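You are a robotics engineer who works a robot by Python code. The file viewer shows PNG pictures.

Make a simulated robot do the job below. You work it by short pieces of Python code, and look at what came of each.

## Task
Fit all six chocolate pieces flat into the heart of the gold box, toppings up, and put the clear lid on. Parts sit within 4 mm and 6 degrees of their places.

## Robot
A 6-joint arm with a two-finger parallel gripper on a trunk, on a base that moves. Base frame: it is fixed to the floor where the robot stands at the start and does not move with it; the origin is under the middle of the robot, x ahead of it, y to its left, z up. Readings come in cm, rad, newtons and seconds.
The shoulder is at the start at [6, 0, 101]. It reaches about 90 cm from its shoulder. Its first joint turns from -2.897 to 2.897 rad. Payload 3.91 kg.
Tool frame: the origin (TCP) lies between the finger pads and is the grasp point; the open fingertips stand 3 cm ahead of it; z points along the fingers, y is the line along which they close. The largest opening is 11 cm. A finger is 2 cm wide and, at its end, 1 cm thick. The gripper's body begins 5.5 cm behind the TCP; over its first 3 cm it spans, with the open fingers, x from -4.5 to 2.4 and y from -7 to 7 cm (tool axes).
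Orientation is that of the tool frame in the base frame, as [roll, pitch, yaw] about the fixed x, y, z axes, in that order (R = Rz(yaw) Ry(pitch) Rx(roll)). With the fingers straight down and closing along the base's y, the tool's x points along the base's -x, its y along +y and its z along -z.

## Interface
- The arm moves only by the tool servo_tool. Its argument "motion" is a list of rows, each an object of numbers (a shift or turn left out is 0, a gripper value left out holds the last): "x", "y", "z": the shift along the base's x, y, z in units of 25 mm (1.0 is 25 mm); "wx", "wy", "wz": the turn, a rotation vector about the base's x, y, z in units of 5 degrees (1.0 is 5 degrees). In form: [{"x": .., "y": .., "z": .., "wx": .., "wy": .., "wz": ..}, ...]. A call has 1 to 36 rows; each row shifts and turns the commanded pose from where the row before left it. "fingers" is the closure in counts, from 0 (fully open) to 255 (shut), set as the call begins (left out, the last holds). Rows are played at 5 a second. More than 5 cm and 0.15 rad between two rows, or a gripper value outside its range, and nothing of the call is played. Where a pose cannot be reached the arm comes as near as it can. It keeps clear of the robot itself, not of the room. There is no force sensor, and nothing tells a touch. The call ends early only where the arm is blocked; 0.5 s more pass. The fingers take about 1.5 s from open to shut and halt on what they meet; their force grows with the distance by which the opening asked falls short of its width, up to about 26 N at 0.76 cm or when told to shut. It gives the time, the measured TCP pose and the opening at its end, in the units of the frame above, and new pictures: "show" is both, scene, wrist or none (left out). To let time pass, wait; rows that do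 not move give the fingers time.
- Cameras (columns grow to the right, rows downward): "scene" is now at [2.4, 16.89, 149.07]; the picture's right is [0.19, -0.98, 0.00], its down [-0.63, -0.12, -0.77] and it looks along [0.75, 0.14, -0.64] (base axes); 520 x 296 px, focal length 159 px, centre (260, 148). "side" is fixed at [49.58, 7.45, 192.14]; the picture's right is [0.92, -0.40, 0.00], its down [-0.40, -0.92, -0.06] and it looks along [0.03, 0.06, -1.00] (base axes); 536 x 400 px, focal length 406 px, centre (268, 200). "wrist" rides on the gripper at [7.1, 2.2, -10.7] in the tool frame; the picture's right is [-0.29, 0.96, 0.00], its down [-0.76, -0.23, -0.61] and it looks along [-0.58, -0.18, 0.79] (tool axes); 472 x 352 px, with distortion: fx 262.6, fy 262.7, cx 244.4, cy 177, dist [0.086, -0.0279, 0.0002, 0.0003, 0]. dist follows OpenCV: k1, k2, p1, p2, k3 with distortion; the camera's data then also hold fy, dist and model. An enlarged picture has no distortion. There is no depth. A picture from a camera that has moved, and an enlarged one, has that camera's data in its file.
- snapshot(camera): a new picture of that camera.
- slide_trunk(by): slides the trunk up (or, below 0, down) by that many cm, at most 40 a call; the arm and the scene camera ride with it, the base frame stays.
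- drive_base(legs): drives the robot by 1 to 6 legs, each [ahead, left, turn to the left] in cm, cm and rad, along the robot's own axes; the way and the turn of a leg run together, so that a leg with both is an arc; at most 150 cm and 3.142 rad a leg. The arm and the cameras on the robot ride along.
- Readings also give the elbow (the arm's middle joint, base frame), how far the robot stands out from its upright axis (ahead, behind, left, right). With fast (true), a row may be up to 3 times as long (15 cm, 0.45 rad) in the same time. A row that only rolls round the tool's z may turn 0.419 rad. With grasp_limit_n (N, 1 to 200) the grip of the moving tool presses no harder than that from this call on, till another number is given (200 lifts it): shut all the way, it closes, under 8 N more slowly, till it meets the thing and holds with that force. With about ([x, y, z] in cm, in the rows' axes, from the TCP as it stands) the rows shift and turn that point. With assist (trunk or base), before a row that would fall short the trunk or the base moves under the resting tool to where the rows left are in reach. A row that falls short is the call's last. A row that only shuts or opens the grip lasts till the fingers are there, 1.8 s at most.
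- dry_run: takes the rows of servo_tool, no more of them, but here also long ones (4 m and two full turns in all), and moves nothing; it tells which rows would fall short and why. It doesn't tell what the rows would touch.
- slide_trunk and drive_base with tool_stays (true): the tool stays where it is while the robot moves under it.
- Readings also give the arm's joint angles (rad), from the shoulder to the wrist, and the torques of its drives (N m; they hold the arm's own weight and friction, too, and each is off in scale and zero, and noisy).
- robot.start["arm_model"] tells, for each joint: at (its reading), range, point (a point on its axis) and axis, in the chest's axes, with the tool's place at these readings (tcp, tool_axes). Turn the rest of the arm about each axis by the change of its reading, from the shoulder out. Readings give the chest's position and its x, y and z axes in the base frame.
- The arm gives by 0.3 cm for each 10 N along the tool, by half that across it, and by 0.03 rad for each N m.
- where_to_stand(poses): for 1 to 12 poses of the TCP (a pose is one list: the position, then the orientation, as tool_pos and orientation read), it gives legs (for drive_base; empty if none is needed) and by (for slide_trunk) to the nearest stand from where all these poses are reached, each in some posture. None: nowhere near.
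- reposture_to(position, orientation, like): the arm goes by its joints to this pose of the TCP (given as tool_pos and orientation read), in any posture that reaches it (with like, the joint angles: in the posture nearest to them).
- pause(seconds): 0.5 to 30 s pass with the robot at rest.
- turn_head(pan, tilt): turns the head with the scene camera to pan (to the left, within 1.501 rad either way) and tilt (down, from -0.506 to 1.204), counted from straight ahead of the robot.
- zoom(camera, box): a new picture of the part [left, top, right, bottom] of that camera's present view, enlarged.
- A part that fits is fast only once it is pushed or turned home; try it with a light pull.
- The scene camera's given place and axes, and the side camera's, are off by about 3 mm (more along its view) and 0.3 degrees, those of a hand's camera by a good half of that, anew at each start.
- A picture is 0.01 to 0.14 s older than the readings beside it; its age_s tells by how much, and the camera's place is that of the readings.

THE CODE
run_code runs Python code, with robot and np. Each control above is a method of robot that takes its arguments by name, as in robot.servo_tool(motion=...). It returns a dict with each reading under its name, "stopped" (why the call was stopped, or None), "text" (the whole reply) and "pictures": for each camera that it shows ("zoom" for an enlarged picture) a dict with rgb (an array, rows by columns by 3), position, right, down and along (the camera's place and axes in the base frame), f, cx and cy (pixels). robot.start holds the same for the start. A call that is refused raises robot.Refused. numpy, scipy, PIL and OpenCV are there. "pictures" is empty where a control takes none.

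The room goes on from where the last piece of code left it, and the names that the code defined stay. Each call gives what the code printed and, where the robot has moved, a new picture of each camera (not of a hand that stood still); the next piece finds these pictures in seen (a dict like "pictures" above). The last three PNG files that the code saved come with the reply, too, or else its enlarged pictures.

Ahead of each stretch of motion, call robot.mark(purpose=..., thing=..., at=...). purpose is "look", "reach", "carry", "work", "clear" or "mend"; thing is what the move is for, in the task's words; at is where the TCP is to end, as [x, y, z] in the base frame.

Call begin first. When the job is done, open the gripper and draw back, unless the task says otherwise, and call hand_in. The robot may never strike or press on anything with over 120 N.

Request:
begin()

```text
The code runs in /workdir/runs/start0.
t: 0.0
tool_pos: [37.5, -12.49, 115.85]
orientation: [3.141, 0.0, 3.141]
width: 11.02
joint angles: [0.38, 0.084, 0.0, 1.435, 0.0, 1.623, -0.38]
joint torques: [0.29, -9.25, -0.19, -5.03, 0.11, 0.06, -0.02]
elbow: [6.04, -0.01, 137.73]
trunk travel left (down, up): [-45.0, 14.0]
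robot x, y, heading: [0.02, 0.2, 0.005]
stands out: [42.4, 29.6, 29.6, 29.6]
chest position: [-0.07, 0.1, 100.94]
chest axes: [[1.0, 0.0, -0.0002], [0.0, 1.0, -0.0003], [0.0002, 0.0003, 1.0]]
head pan, tilt: [0.187, 0.695]
at 0 s; pictures: scene, wrist, side
```

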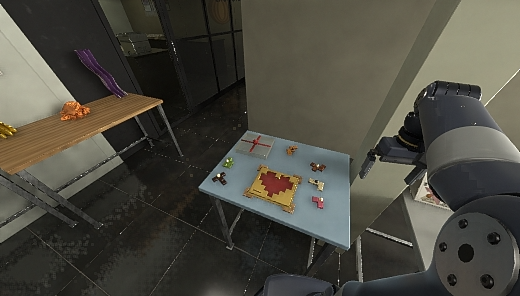

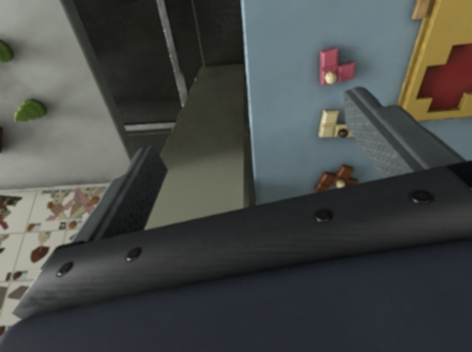

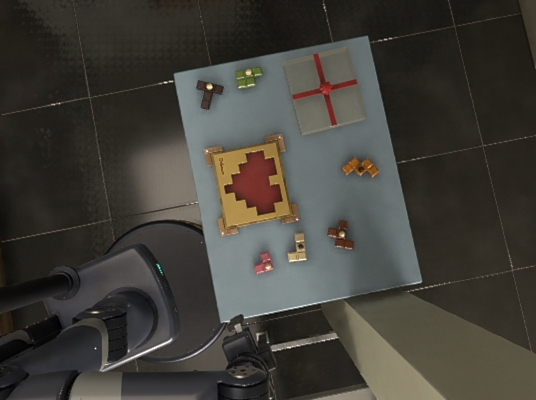

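```python
import numpy as np, json
from PIL import Image
print(robot.start.keys())
for k,v in robot.start.items():
    if k not in('pictures','text'): print(k, v)
for c,p in robot.start['pictures'].items():
    print(c,{k:v for k,v in p.items() if k!='rgb'}, p['rgb'].shape)
z=robot.zoom(camera='side',box=[170,20,430,330])
print(z['text'])
print({k:v for k,v in z['pictures']['zoom'].items() if k!='rgb'}, z['pictures']['zoom']['rgb'].shape)
z2=robot.zoom(camera='side',box=[195,125,315,245])
z3=robot.zoom(camera='scene',box=[195,120,355,255])
```

```text
dict_keys(['stopped', 'text', 't', 'tool_pos', 'orientation', 'width', 'joint angles', 'joint torques', 'elbow', 'trunk travel left (down, up)', 'robot x, y, heading', 'stands out', 'chest position', 'chest axes', 'head pan, tilt', 'pictures', 'arm_model'])
stopped None
t 0.0
tool_pos [37.5, -12.49, 115.85]
orientation [3.141, 0.0, 3.141]
width 11.02
joint angles [0.38, 0.084, 0.0, 1.435, 0.0, 1.623, -0.38]
joint torques [0.29, -9.25, -0.19, -5.03, 0.11, 0.06, -0.02]
elbow [6.04, -0.01, 137.73]
trunk travel left (down, up) [-45.0, 14.0]
robot x, y, heading [0.02, 0.2, 0.005]
stands out [42.4, 29.6, 29.6, 29.6]
chest position [-0.07, 0.1, 100.94]
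chest axes [[1.0, 0.0, -0.0002], [0.0, 1.0, -0.0003], [0.0002, 0.0003, 1.0]]
head pan, tilt [0.187, 0.695]
arm_model {'at': [0.37996, 0.08447, 0.0, 1.43449, -0.00017, 1.62263, -0.38013], 'range': [[-2.86234, 2.86234], [-1.46608, 2.05949], [0.0, 0.0], [0.03491, 2.6529], [-2.86234, 2.86234], [-2.00713, 2.00713], [-3.00197, 3.00197]], 'point': [[5.98, -0.02, -16.55], [5.98, -0.03, 0.02], [6.83, -0.37, 10.9], [6.05, -0.07, 36.54], [16.16, -4.11, 34.1], [37.35, -12.57, 35.29], [37.36, -12.57, 28.29]], 'axis': [[0.0002, 0.0003, -1.0], [0.3709, 0.9287, 0.0003], [0.0, 0.0, 0.0], [0.3709, 0.9287, 0.0003], [0.9274, -0.3704, 0.0519], [0.3709, 0.9287, 0.0002], [0.0002, 0.0002, -1.0]], 'slides': [False, False, False, False, False, False, False], 'tcp': [37.36, -12.57, 14.79], 'tool_axes': [[-1.0, -0.0002, -0.0002], [-0.0002, 1.0, 0.0002], [0.0002, 0.0002, -1.0]]}
scene {'position': array([  2.4 ,  16.89, 149.07]), 'right': array([ 1.851e-01, -9.827e-01,  2.000e-04]), 'down': array([-0.6294, -0.1187, -0.7679]), 'along': array([ 0.7547,  0.142 , -0.6405]), 'f': 159.4, 'cx': 260.0, 'cy': 148.0, 'age_s': 0.048} (296, 520, 3)
wrist {'position': array([ 30.36, -10.36, 126.44]), 'right': array([ 0.2903,  0.9569, -0.0014]), 'down': array([ 0.7604, -0.2298,  0.6075]), 'along': array([ 0.581 , -0.1775, -0.7943]), 'f': 262.6, 'cx': 244.4, 'cy': 177.0, 'fy': 262.7, 'dist': array([ 0.086 , -0.0279,  0.0002,  0.0003,  0.    ]), 'model': 'radial', 'age_s': 0.051} (352, 472, 3)
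side {'position': array([ 49.58,   7.45, 192.14]), 'right': array([ 0.917 , -0.3989,  0.    ]), 'down': array([-0.3981, -0.9151, -0.0645]), 'along': array([ 0.0257,  0.0591, -0.9979]), 'f': 406.0, 'cx': 268.0, 'cy': 200.0, 'age_s': 0.067} (400, 536, 3)
1.29 times; it has an f, cx and cy of its own
{'position': array([ 49.58,   7.45, 192.14]), 'right': array([ 0.917 , -0.3989,  0.    ]), 'down': array([-0.3981, -0.9151, -0.0645]), 'along': array([ 0.0257,  0.0591, -0.9979]), 'f': 523.9, 'cx': 226.7, 'cy': 232.3, 'age_s': 0.067} (400, 536, 3)
at 0 s; pictures: 002_zoom.png, 003_zoom.png, 004_zoom.png
```

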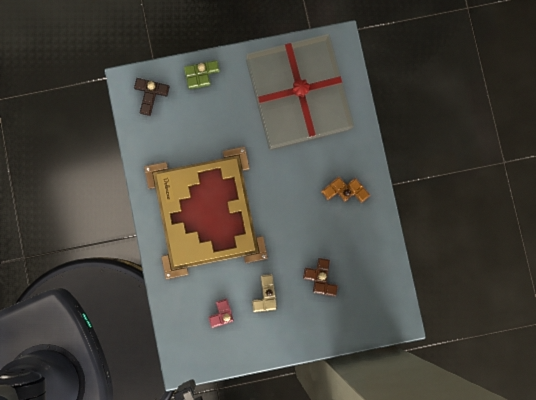

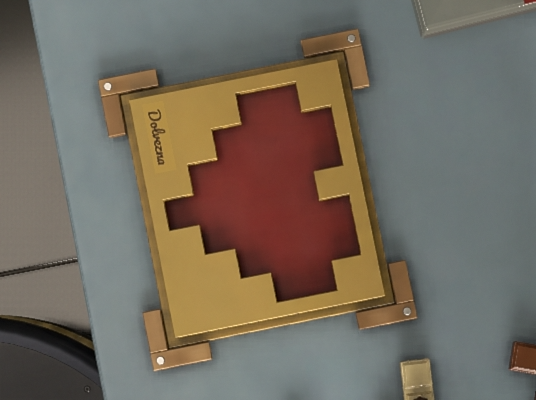

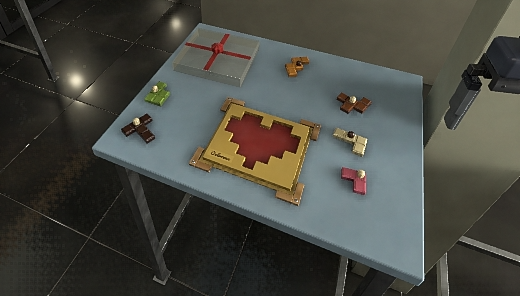

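```python
Z={}
def zm(name,cam,cx,cy,w,h=None):
    h=h or w*400/536
    r=robot.zoom(camera=cam,box=[cx-w/2,cy-h/2,cx+w/2,cy+h/2])
    p=r['pictures']['zoom']; Z[name]=p
    return p
for n,(cx,cy) in dict(dark=(209,93),green=(249,77),orange=(361,167),brown=(341,235),white=(297,247),pink=(264,264)).items():
    p=zm(n,'side',cx,cy,66)
    print(n,p['f'],p['cx'],p['cy'],p['rgb'].shape)
def mont(names,fn,cols=3):
    ims=[Z[n]['rgb'] for n in names]
    rows=[np.hstack(ims[i:i+cols]) for i in range(0,len(ims),cols)]
    Image.fromarray(np.vstack(rows)).save(fn)
mont(['dark','green','orange','brown','white','pink'],'m1.png')
```

```text
dark 3297.5 747.2 1069.0 (400, 536, 3)
green 3297.5 422.3 1198.9 (400, 536, 3)
orange 3297.5 -487.3 468.0 (400, 536, 3)
brown 3297.5 -324.8 -84.2 (400, 536, 3)
white 3297.5 32.5 -181.7 (400, 536, 3)
pink 3297.5 300.5 -319.8 (400, 536, 3)
at 0 s; pictures: m1.png
```

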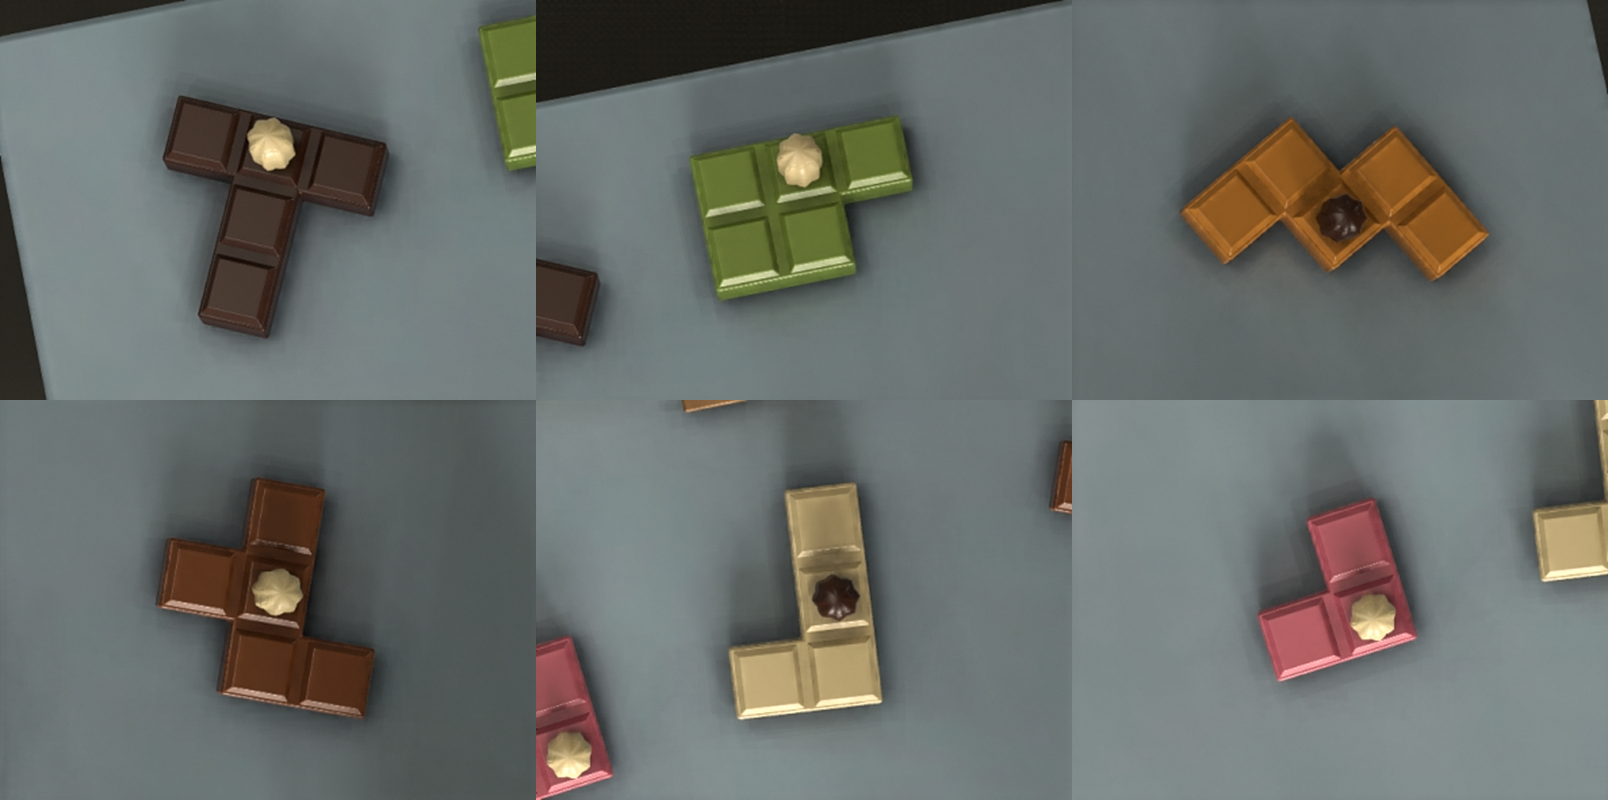

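```python
def zs(name,cx,cy,w):
    h=w*296/520
    r=robot.zoom(camera='scene',box=[cx-w/2,cy-h/2,cx+w/2,cy+h/2])
    Z[name]=r['pictures']['zoom']; return Z[name]
# scene zoom coordinates
k=520/237.2
pts=dict(dark=(137,128),green=(157,93),orange=(297,66),brown=(353,102),white=(349,140),pink=(354,179))
p=z3['pictures']['zoom']; s=robot.start['pictures']['scene']
for n,(u,v) in pts.items():
    cx=(u-p['cx'])/p['f']*s['f']+s['cx']; cy=(v-p['cy'])/p['f']*s['f']+s['cy']
    q=zs('s_'+n,cx,cy,44); print(n,cx,cy,q['f'],q['rgb'].shape)
mont(['s_'+n for n in pts],'m2.png')
zm('box','side',252,186,134)
zm('lid','side',325,90,134)
Image.fromarray(Z['lid']['rgb']).resize((1072,800),Image.LANCZOS).save('lid.png')
zs('s_box',274,190,72); zs('s_lid',255,146,72)
ims=[np.array(Image.fromarray(Z[n]['rgb']).resize((1040,592),Image.LANCZOS)) for n in['s_box','s_lid']]
Image.fromarray(np.vstack(ims)).save('m3.png')
```

```text
dark 218.9071816881259 178.3749356223176 1884.0 (296, 520, 3)
green 228.02878397711015 162.41213161659513 1884.0 (296, 520, 3)
orange 291.88 150.0979685264664 1884.0 (296, 520, 3)
brown 317.42048640915596 166.51685264663806 1884.0 (296, 520, 3)
white 315.59616595135907 183.84789699570814 1880.0 (296, 520, 3)
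pink 317.87656652360516 201.63502145922746 1880.0 (296, 520, 3)
at 0 s; pictures: m2.png, lid.png, m3.png
```

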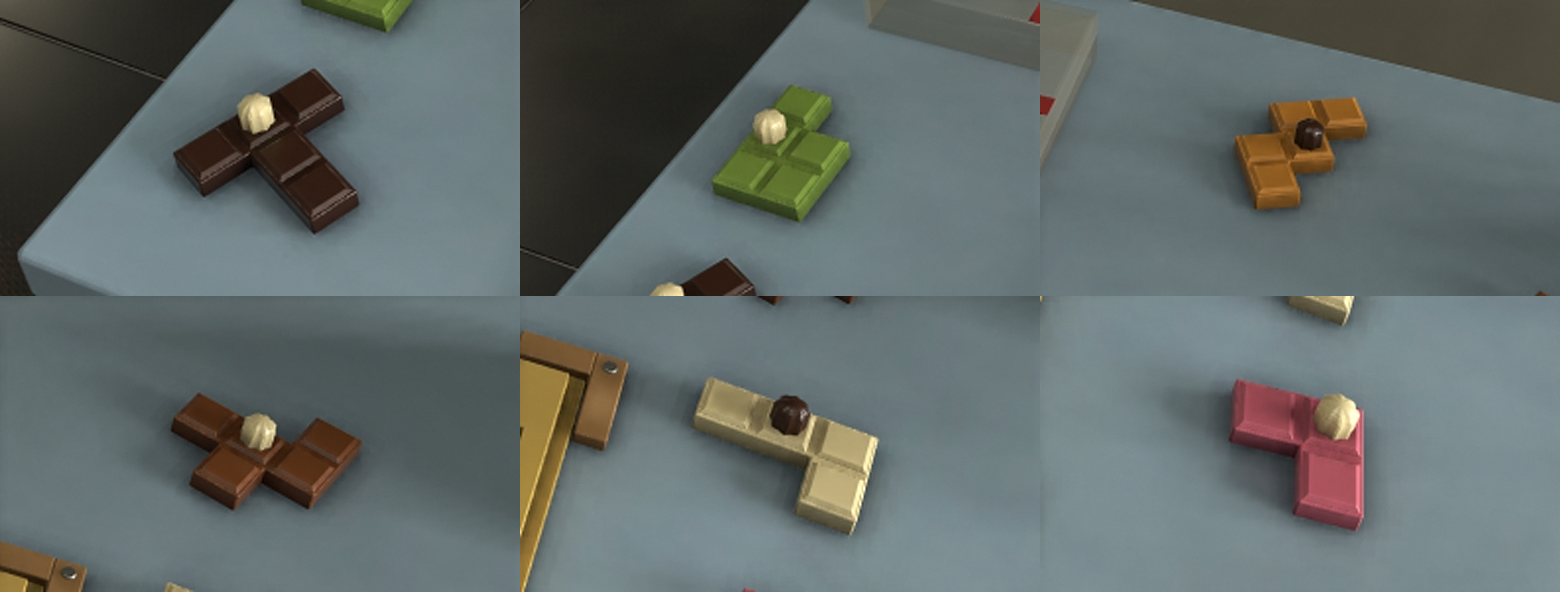

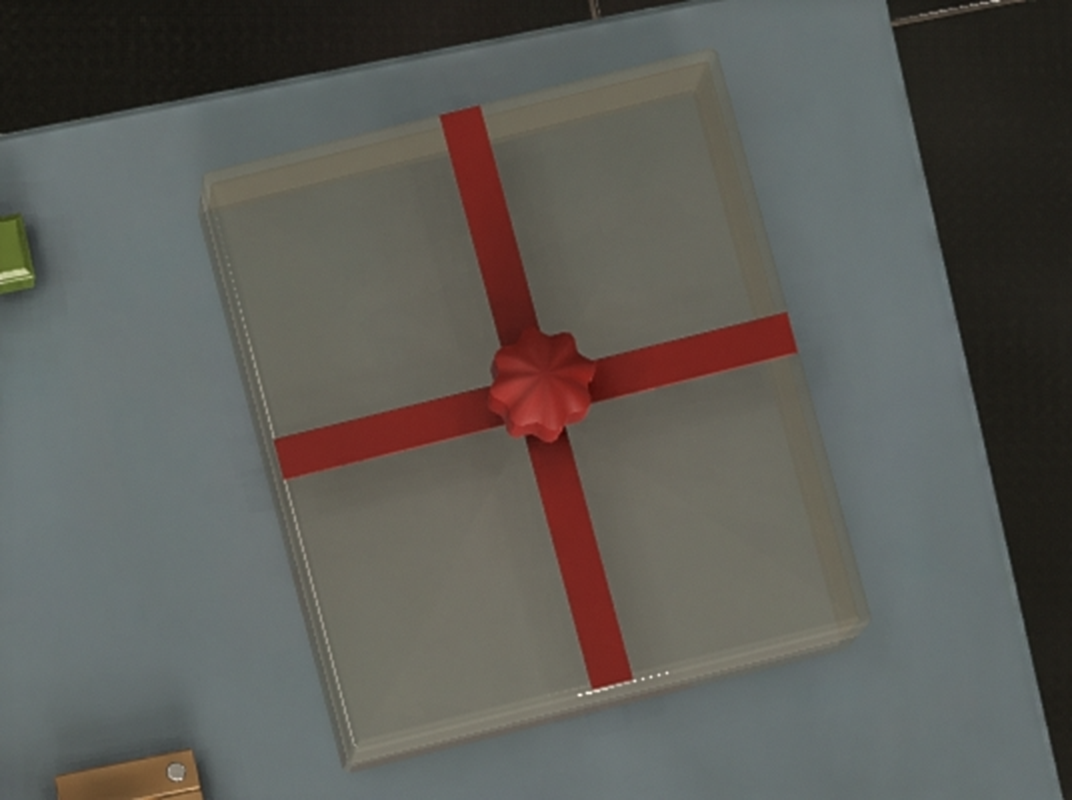

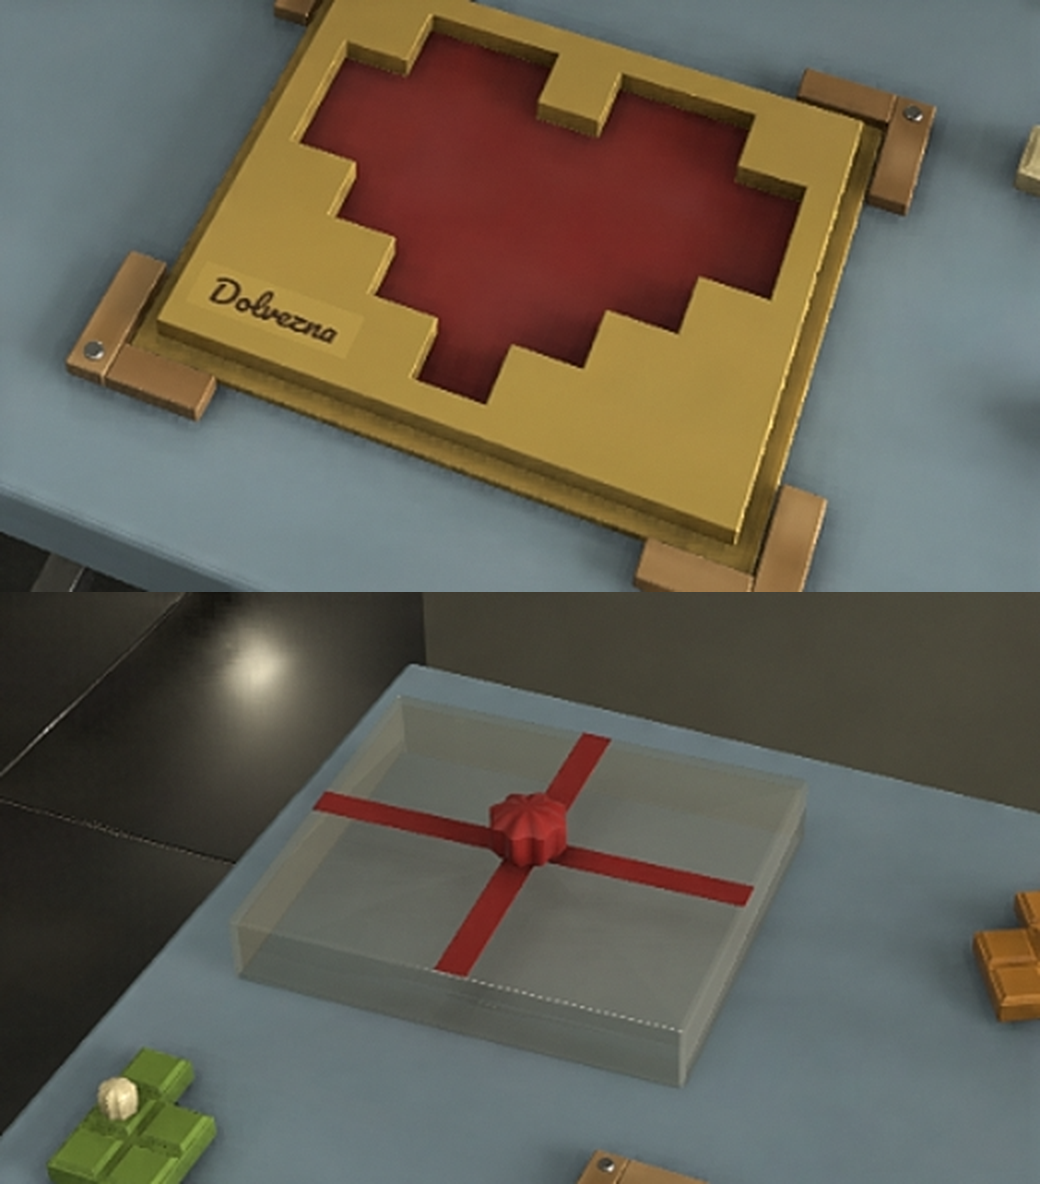

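```python
import cv2
def ray(p,u,v):
    x=(u-p['cx'])/p['f']; y=(v-p['cy'])/p.get('fy',p['f'])
    if 'dist' in p and p['dist'] is not None and np.any(p['dist']):
        K=np.array([[p['f'],0,p['cx']],[0,p.get('fy',p['f']),p['cy']],[0,0,1]])
        x,y=cv2.undistortPoints(np.array([[[u,v]]],float),K,np.array(p['dist']))[0,0]
    d=np.array(p['along'])+x*np.array(p['right'])+y*np.array(p['down'])
    return np.array(p['position'],float),d/np.linalg.norm(d)
def onz(p,u,v,z):
    o,d=ray(p,u,v); return o+d*(z-o[2])/d[2]
def proj(p,X):
    X=np.atleast_2d(X)-p['position']
    z=X@p['along']; x=X@p['right']/z; y=X@p['down']/z
    if 'dist' in p and p['dist'] is not None and np.any(p['dist']):
        k1,k2,p1,p2,k3=p['dist']; r2=x*x+y*y; g=1+k1*r2+k2*r2*r2+k3*r2**3
        x,y=x*g+2*p1*x*y+p2*(r2+2*x*x), y*g+p1*(r2+2*y*y)+2*p2*x*y
    return np.stack([p['cx']+p['f']*x,p['cy']+p.get('fy',p['f'])*y],-1)
def tri(*obs):
    A=np.zeros((3,3));b=np.zeros(3);rs=[]
    for p,u,v in obs:
        o,d=ray(p,u,v);M=np.eye(3)-np.outer(d,d);A+=M;b+=M@o;rs.append((o,M))
    X=np.linalg.solve(A,b)
    return X,[np.linalg.norm(M@(X-o)) for o,M in rs]
def mosaic(cam,box,scale):
    """virtual enlarged picture of box at 'scale', from several zooms"""
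    base=robot.snapshot(camera=cam)['pictures'][cam]
    H,W=base['rgb'].shape[:2]
    l,t,r,b=box; ow=int((r-l)*scale); oh=int((b-t)*scale)
    out=dict(position=base['position'],right=base['right'],down=base['down'],along=base['along'],f=base['f']*scale,cx=(base['cx']-l)*scale,cy=(base['cy']-t)*scale)
    img=np.zeros((oh,ow,3),np.uint8)
    tw=int(W/6); th=int(tw*H/W)
    for y in np.arange(t-2,b,th-6):
        for x in np.arange(l-2,r,tw-6):
            x0=min(max(x,0),W-tw); y0=min(max(y,0),H-th)
            q=robot.zoom(camera=cam,box=[int(x0),int(y0),int(x0+tw),int(y0+th)])['pictures']['zoom']
            s=out['f']/q['f']
            M=np.array([[s,0,out['cx']-s*q['cx']],[0,s,out['cy']-s*q['cy']]])
            w=cv2.warpAffine(q['rgb'],M,(ow,oh),flags=cv2.INTER_CUBIC)
            m=np.zeros(q['rgb'].shape[:2],np.uint8); m[4:-4,4:-4]=255
            m=cv2.warpAffine(m,M,(ow,oh),flags=cv2.INTER_NEAREST)>0
            img[m]=w[m]
    out['rgb']=img
    return out
Z['mbox']=mosaic('side',[198,128,306,242],10)
Z['msbox']=mosaic('scene',[238,160,310,218],18)
Image.fromarray(Z['mbox']['rgb']).save('a.png');Image.fromarray(Z['msbox']['rgb']).save('b.png')
```

```text
at 0 s; pictures: a.png, b.png
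```

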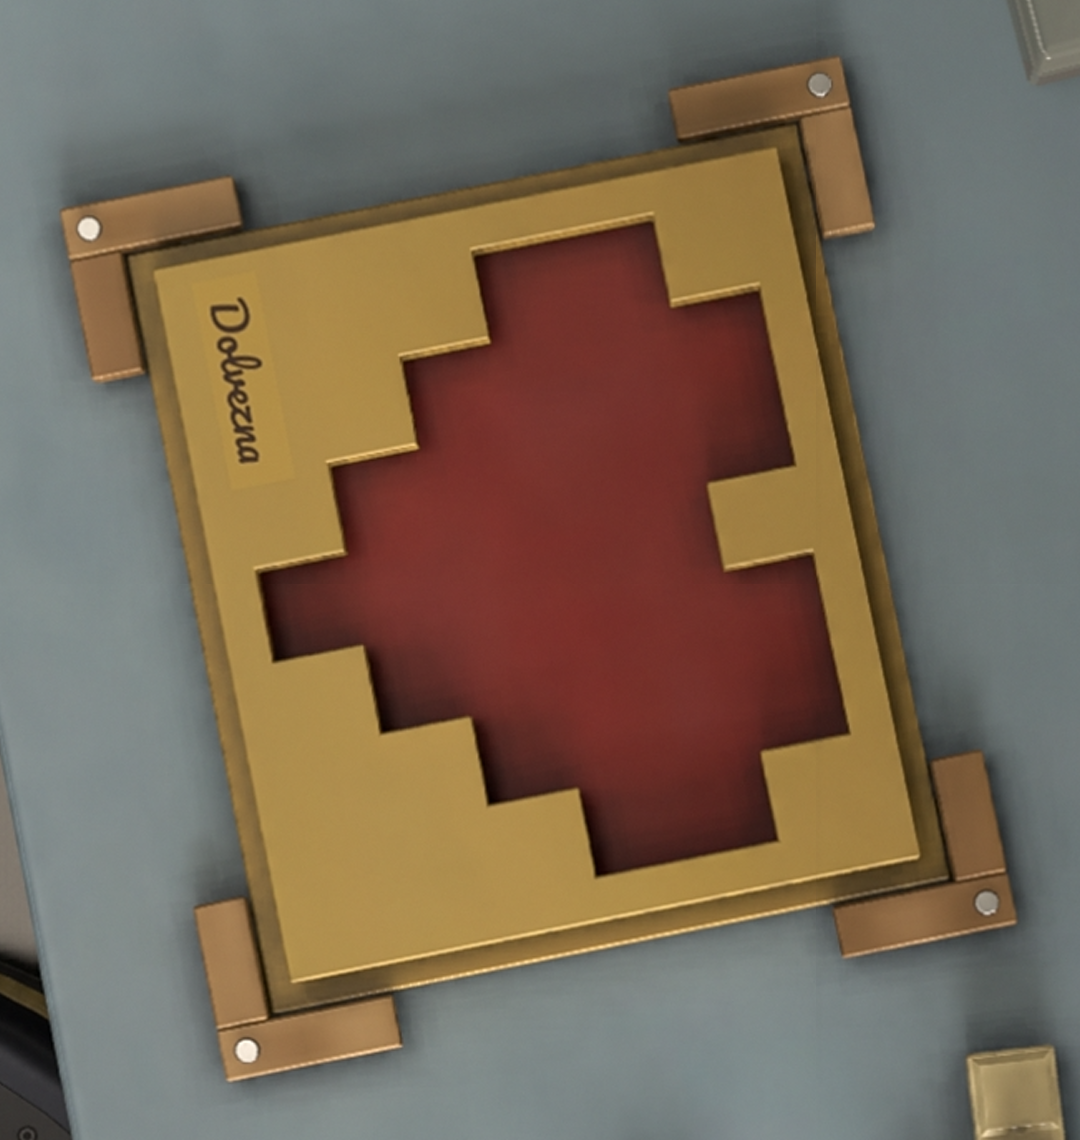

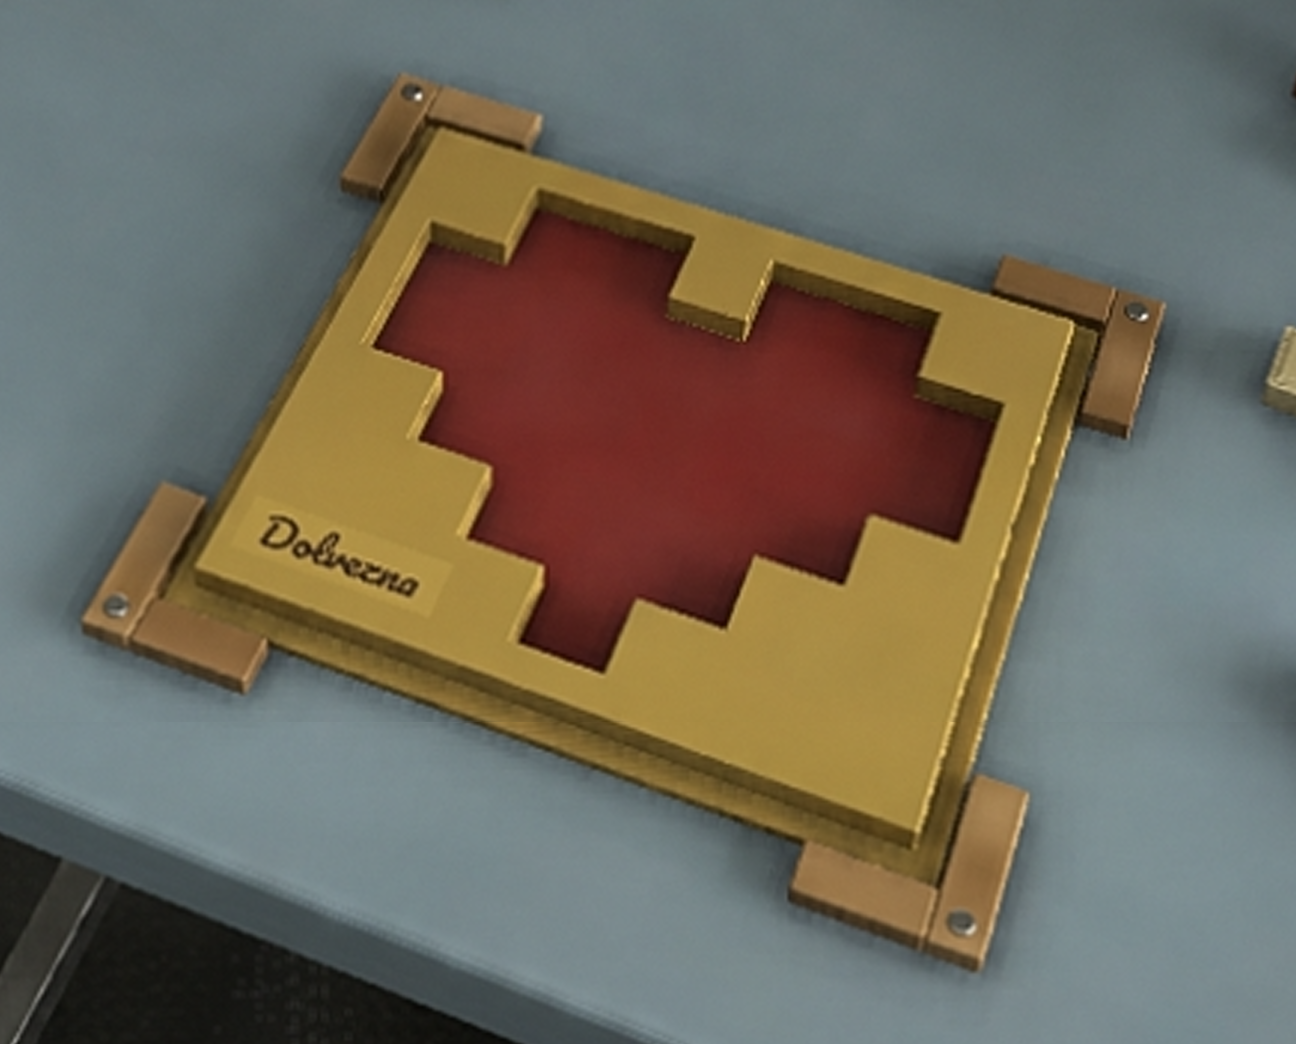

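```python
A=Z['mbox'];B=Z['msbox']
prs={'screwTL':((88,228),(117,604)),'screwTR':((819,84),(412,91)),'screwBR':((987,902),(1136,310)),'screwBL':((246,1050),(961,922)),
'cTL':((155,270),(196,569)),'cTR':((777,148),(441,129)),'cBR':((919,857),(1073,322)),'cBL':((293,980),(915,831)),
'h1':((471,249),(362,343)),'h2':((654,213),(431,222)),'h3':((760,284),(539,189)),'h4':((795,465),(694,236)),'h5':((708,484),(669,298)),'h6':((724,568),(745,320)),'h7':((813,549),(774,261)),'h8':((850,734),(939,311)),'h9':((761,752),(918,375)),'h10':((778,840),(1004,403)),'h11':((596,877),(961,542)),'h12':((579,789),(869,515)),'h13':((489,805),(845,584)),'h14':((471,717),(757,556)),'h15':((381,734),(727,629)),'h16':((364,645),(638,599)),'h17':((273,662),(605,673))}
T={}
for k,(a,b) in prs.items():
    X,e=tri((A,*a),(B,*b)); T[k]=X; print(k,X.round(2),np.round(e,2))
print(np.linalg.norm(T['cTL']-T['cTR']),np.linalg.norm(T['cTR']-T['cBR']))
# knob tops
for n,a,b in [('dark',(271,140),(256,101)),('green',(800-536,155),(770-520,117)),('orange',(1343-1072,217),(1310-1040,125)),('brown',(277,592-400),(259,422-296)),('white',(836-536,597-400),(791-520,404-296)),('pink',(1374-1072,618-400),(1339-1040,405-296))]:
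    X,e=tri((Z[n],*a),(Z['s_'+n],*b)); print(n,X.round(2),np.round(e,2))
```

```text
screwTL [42.74 31.79 86.79] [0.15 0.15]
screwTR [61.84 27.7  86.69] [0.12 0.12]
screwBR [57.22  6.32 86.75] [0.06 0.06]
screwBL [38.1  10.46 86.79] [0.07 0.07]
cTL [43.93 30.01 87.08] [0.14 0.14]
cTR [60.11 26.51 87.07] [0.12 0.12]
cBR [56.05  8.1  87.23] [0.05 0.05]
cBL [39.96 11.63 87.17] [0.06 0.06]
h1 [51.71 27.22 87.24] [0.11 0.11]
h2 [56.47 26.18 87.11] [0.14 0.14]
h3 [58.26 23.35 87.14] [0.15 0.15]
h4 [57.19 18.69 87.26] [0.08 0.08]
h5 [54.92 19.14 87.13] [0.09 0.09]
h6 [54.42 16.98 87.26] [0.06 0.06]
h7 [56.73 16.44 87.22] [0.13 0.13]
h8 [55.69 11.73 87.31] [0.04 0.04]
h9 [53.39 12.21 87.27] [0.06 0.06]
h10 [52.88  9.93 87.26] [0.08 0.08]
h11 [48.18 10.91 87.31] [0.09 0.09]
h12 [48.69 13.22 87.15] [0.05 0.05]
h13 [46.39 13.73 87.28] [0.09 0.09]
h14 [46.86 16.   87.22] [0.1 0.1]
h15 [44.55 16.53 87.25] [0.09 0.09]
h16 [45.06 18.83 87.18] [0.11 0.11]
h17 [42.73 19.35 87.29] [0.1 0.1]
16.554592701300024 18.850359567499357
dark [50.18 47.02 88.19] [0.16 0.16]
green [61.06 46.45 88.06] [0.17 0.17]
orange [77.48 11.26 88.31] [0.06 0.06]
brown [66.1  -1.93 88.33] [0.04 0.04]
white [55.19 -0.67 88.31] [0.03 0.03]
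pink [45.58 -1.87 88.28] [0.02 0.02]
at 0 s; pictures: none, as the robot has not moved
```

```python
heart={(0,0)}|{(1,j) for j in(-1,0,1)}|{(2,j) for j in range(-2,3)}|{(i,j) for i in(3,4) for j in range(-3,4)}|{(5,j) for j in(-2,-1,1,2)}
PC=dict(dark=[(0,0),(-1,0),(1,0),(0,-1),(0,-2)],green=[(0,0),(-1,0),(1,0),(-1,-1),(0,-1)],orange=[(0,0),(1,0),(1,-1),(0,1),(-1,1)],brown=[(0,0),(0,1),(-1,0),(0,-1),(1,-1)],white=[(0,0),(0,1),(0,-1),(-1,-1)],pink=[(0,0),(0,1),(-1,0)])
def rot(c,k):
    x,y=c
    for _ in range(k): x,y=-y,x
    return x,y
pl={n:[(k,o,frozenset((rot(c,k)[0]+o[0],rot(c,k)[1]+o[1]) for c in cs)) for k in range(4) for o in heart] for n,cs in PC.items()}
pl={n:[q for q in v if q[2]<=heart] for n,v in pl.items()}
sols=[]
def rec(free,left,cur):
    if not left: sols.append(dict(cur)); return
    c=min(free)
    for n in left:
        for q in pl[n]:
            if c in q[2] and q[2]<=free: rec(free-q[2],[m for m in left if m!=n],cur+[(n,q)])
rec(frozenset(heart),list(PC),[])
print(len(sols))
for s in sols:
    print({n:(q[0],q[1]) for n,q in s.items()})
    for i in range(5,-1,-1):
        print(' '.join(next((n[0].upper() if q[1]==(i,j) else n[0] for n,q in s.items() if (i,j) in q[2]),'.') for j in range(3,-4,-1)))
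```

```text
1
{'orange': (0, (1, -1)), 'brown': (0, (2, 1)), 'green': (0, (4, -2)), 'dark': (2, (4, -1)), 'white': (2, (3, 2)), 'pink': (1, (5, 2))}
. P p . d g .
w p d d D G g
w W w b d g g
. b B b o o .
. . b o O . .
. . . o . . .
at 0 s; pictures: none, as the robot has not moved
```

```python
SOL={n:(q[0],q[1]) for n,q in sols[0].items()}
def zw(name,cx,cy,w):
    h=w*352/472
    r=robot.zoom(camera='wrist',box=[cx-w/2,cy-h/2,cx+w/2,cy+h/2])
    Z[name]=r['pictures']['zoom']; return Z[name]
zw('w0_pink',336,66,78);zw('w0_white',334,124,78);zw('w0_box',432,70,150);zw('w0_f',380,130,150)
print({k:v for k,v in Z['w0_pink'].items() if k!='rgb'})
def up(im,s): return cv2.resize(im,None,fx=s,fy=s,interpolation=cv2.INTER_CUBIC)
Image.fromarray(np.vstack([np.hstack([up(Z[n]['rgb'],1.6) for n in r]) for r in (['w0_pink','w0_white'],['w0_box','w0_f'])])).save('a.png')
Image.fromarray(np.vstack([np.hstack([up(Z[n]['rgb'][40:260,150:400],3) for n in r]) for r in (['s_pink','s_white'],['s_dark','s_green'])])).save('b.png')
```

```text
Traceback (most recent call last):
  File "code7", line 7, in <module>
    zw('w0_pink',336,66,78);zw('w0_white',334,124,78);zw('w0_box',432,70,150);zw('w0_f',380,130,150)
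                                                      ~~^^^^^^^^^^^^^^^^^^^^^
  File "code7", line 5, in zw
    r=robot.zoom(camera='wrist',box=[cx-w/2,cy-h/2,cx+w/2,cy+h/2])
Refused: 507.0 is not a number from 0 to 472
at 0 s; pictures: 029_zoom.png, 030_zoom.png
```

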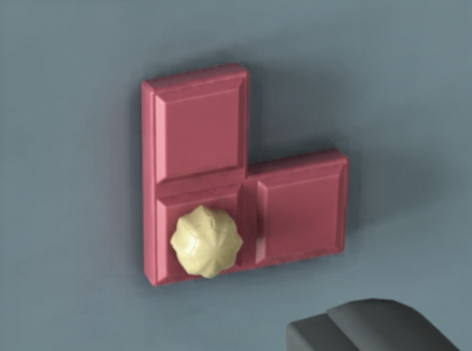

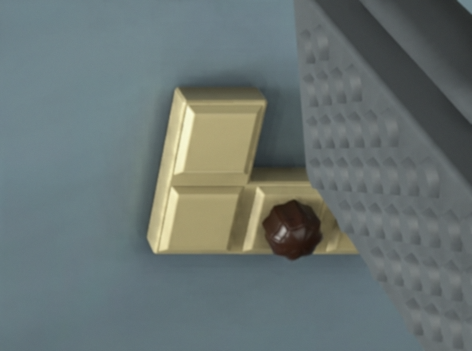

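```python
def zw(name,cx,cy,w):
    h=w*352/472
    cx=min(max(cx,w/2),472-w/2); cy=min(max(cy,h/2),352-h/2)
    r=robot.zoom(camera='wrist',box=[cx-w/2,cy-h/2,cx+w/2,cy+h/2])
    Z[name]=r['pictures']['zoom']; return Z[name]
zw('w0_box',432,70,150);zw('w0_f',130,190,150)
print({k:v for k,v in Z['w0_pink'].items() if k!='rgb'})
def up(im,s): return cv2.resize(im,None,fx=s,fy=s,interpolation=cv2.INTER_CUBIC)
Image.fromarray(np.vstack([np.hstack([up(Z[n]['rgb'],1.5) for n in r]) for r in (['w0_pink','w0_white'],['w0_box','w0_f'])])).save('a.png')
Image.fromarray(np.vstack([np.hstack([up(Z[n]['rgb'][40:260,150:400],3) for n in r]) for r in (['s_pink','s_white'],['s_dark','s_green'])])).save('b.png')
```

```text
{'position': array([ 30.36, -10.36, 126.44]), 'right': array([ 0.2903,  0.9569, -0.0014]), 'down': array([ 0.7604, -0.2298,  0.6075]), 'along': array([ 0.581 , -0.1775, -0.7943]), 'f': 1616.2, 'cx': -314.2, 'cy': 842.2, 'age_s': 0.051}
at 0 s; pictures: a.png, b.png
```

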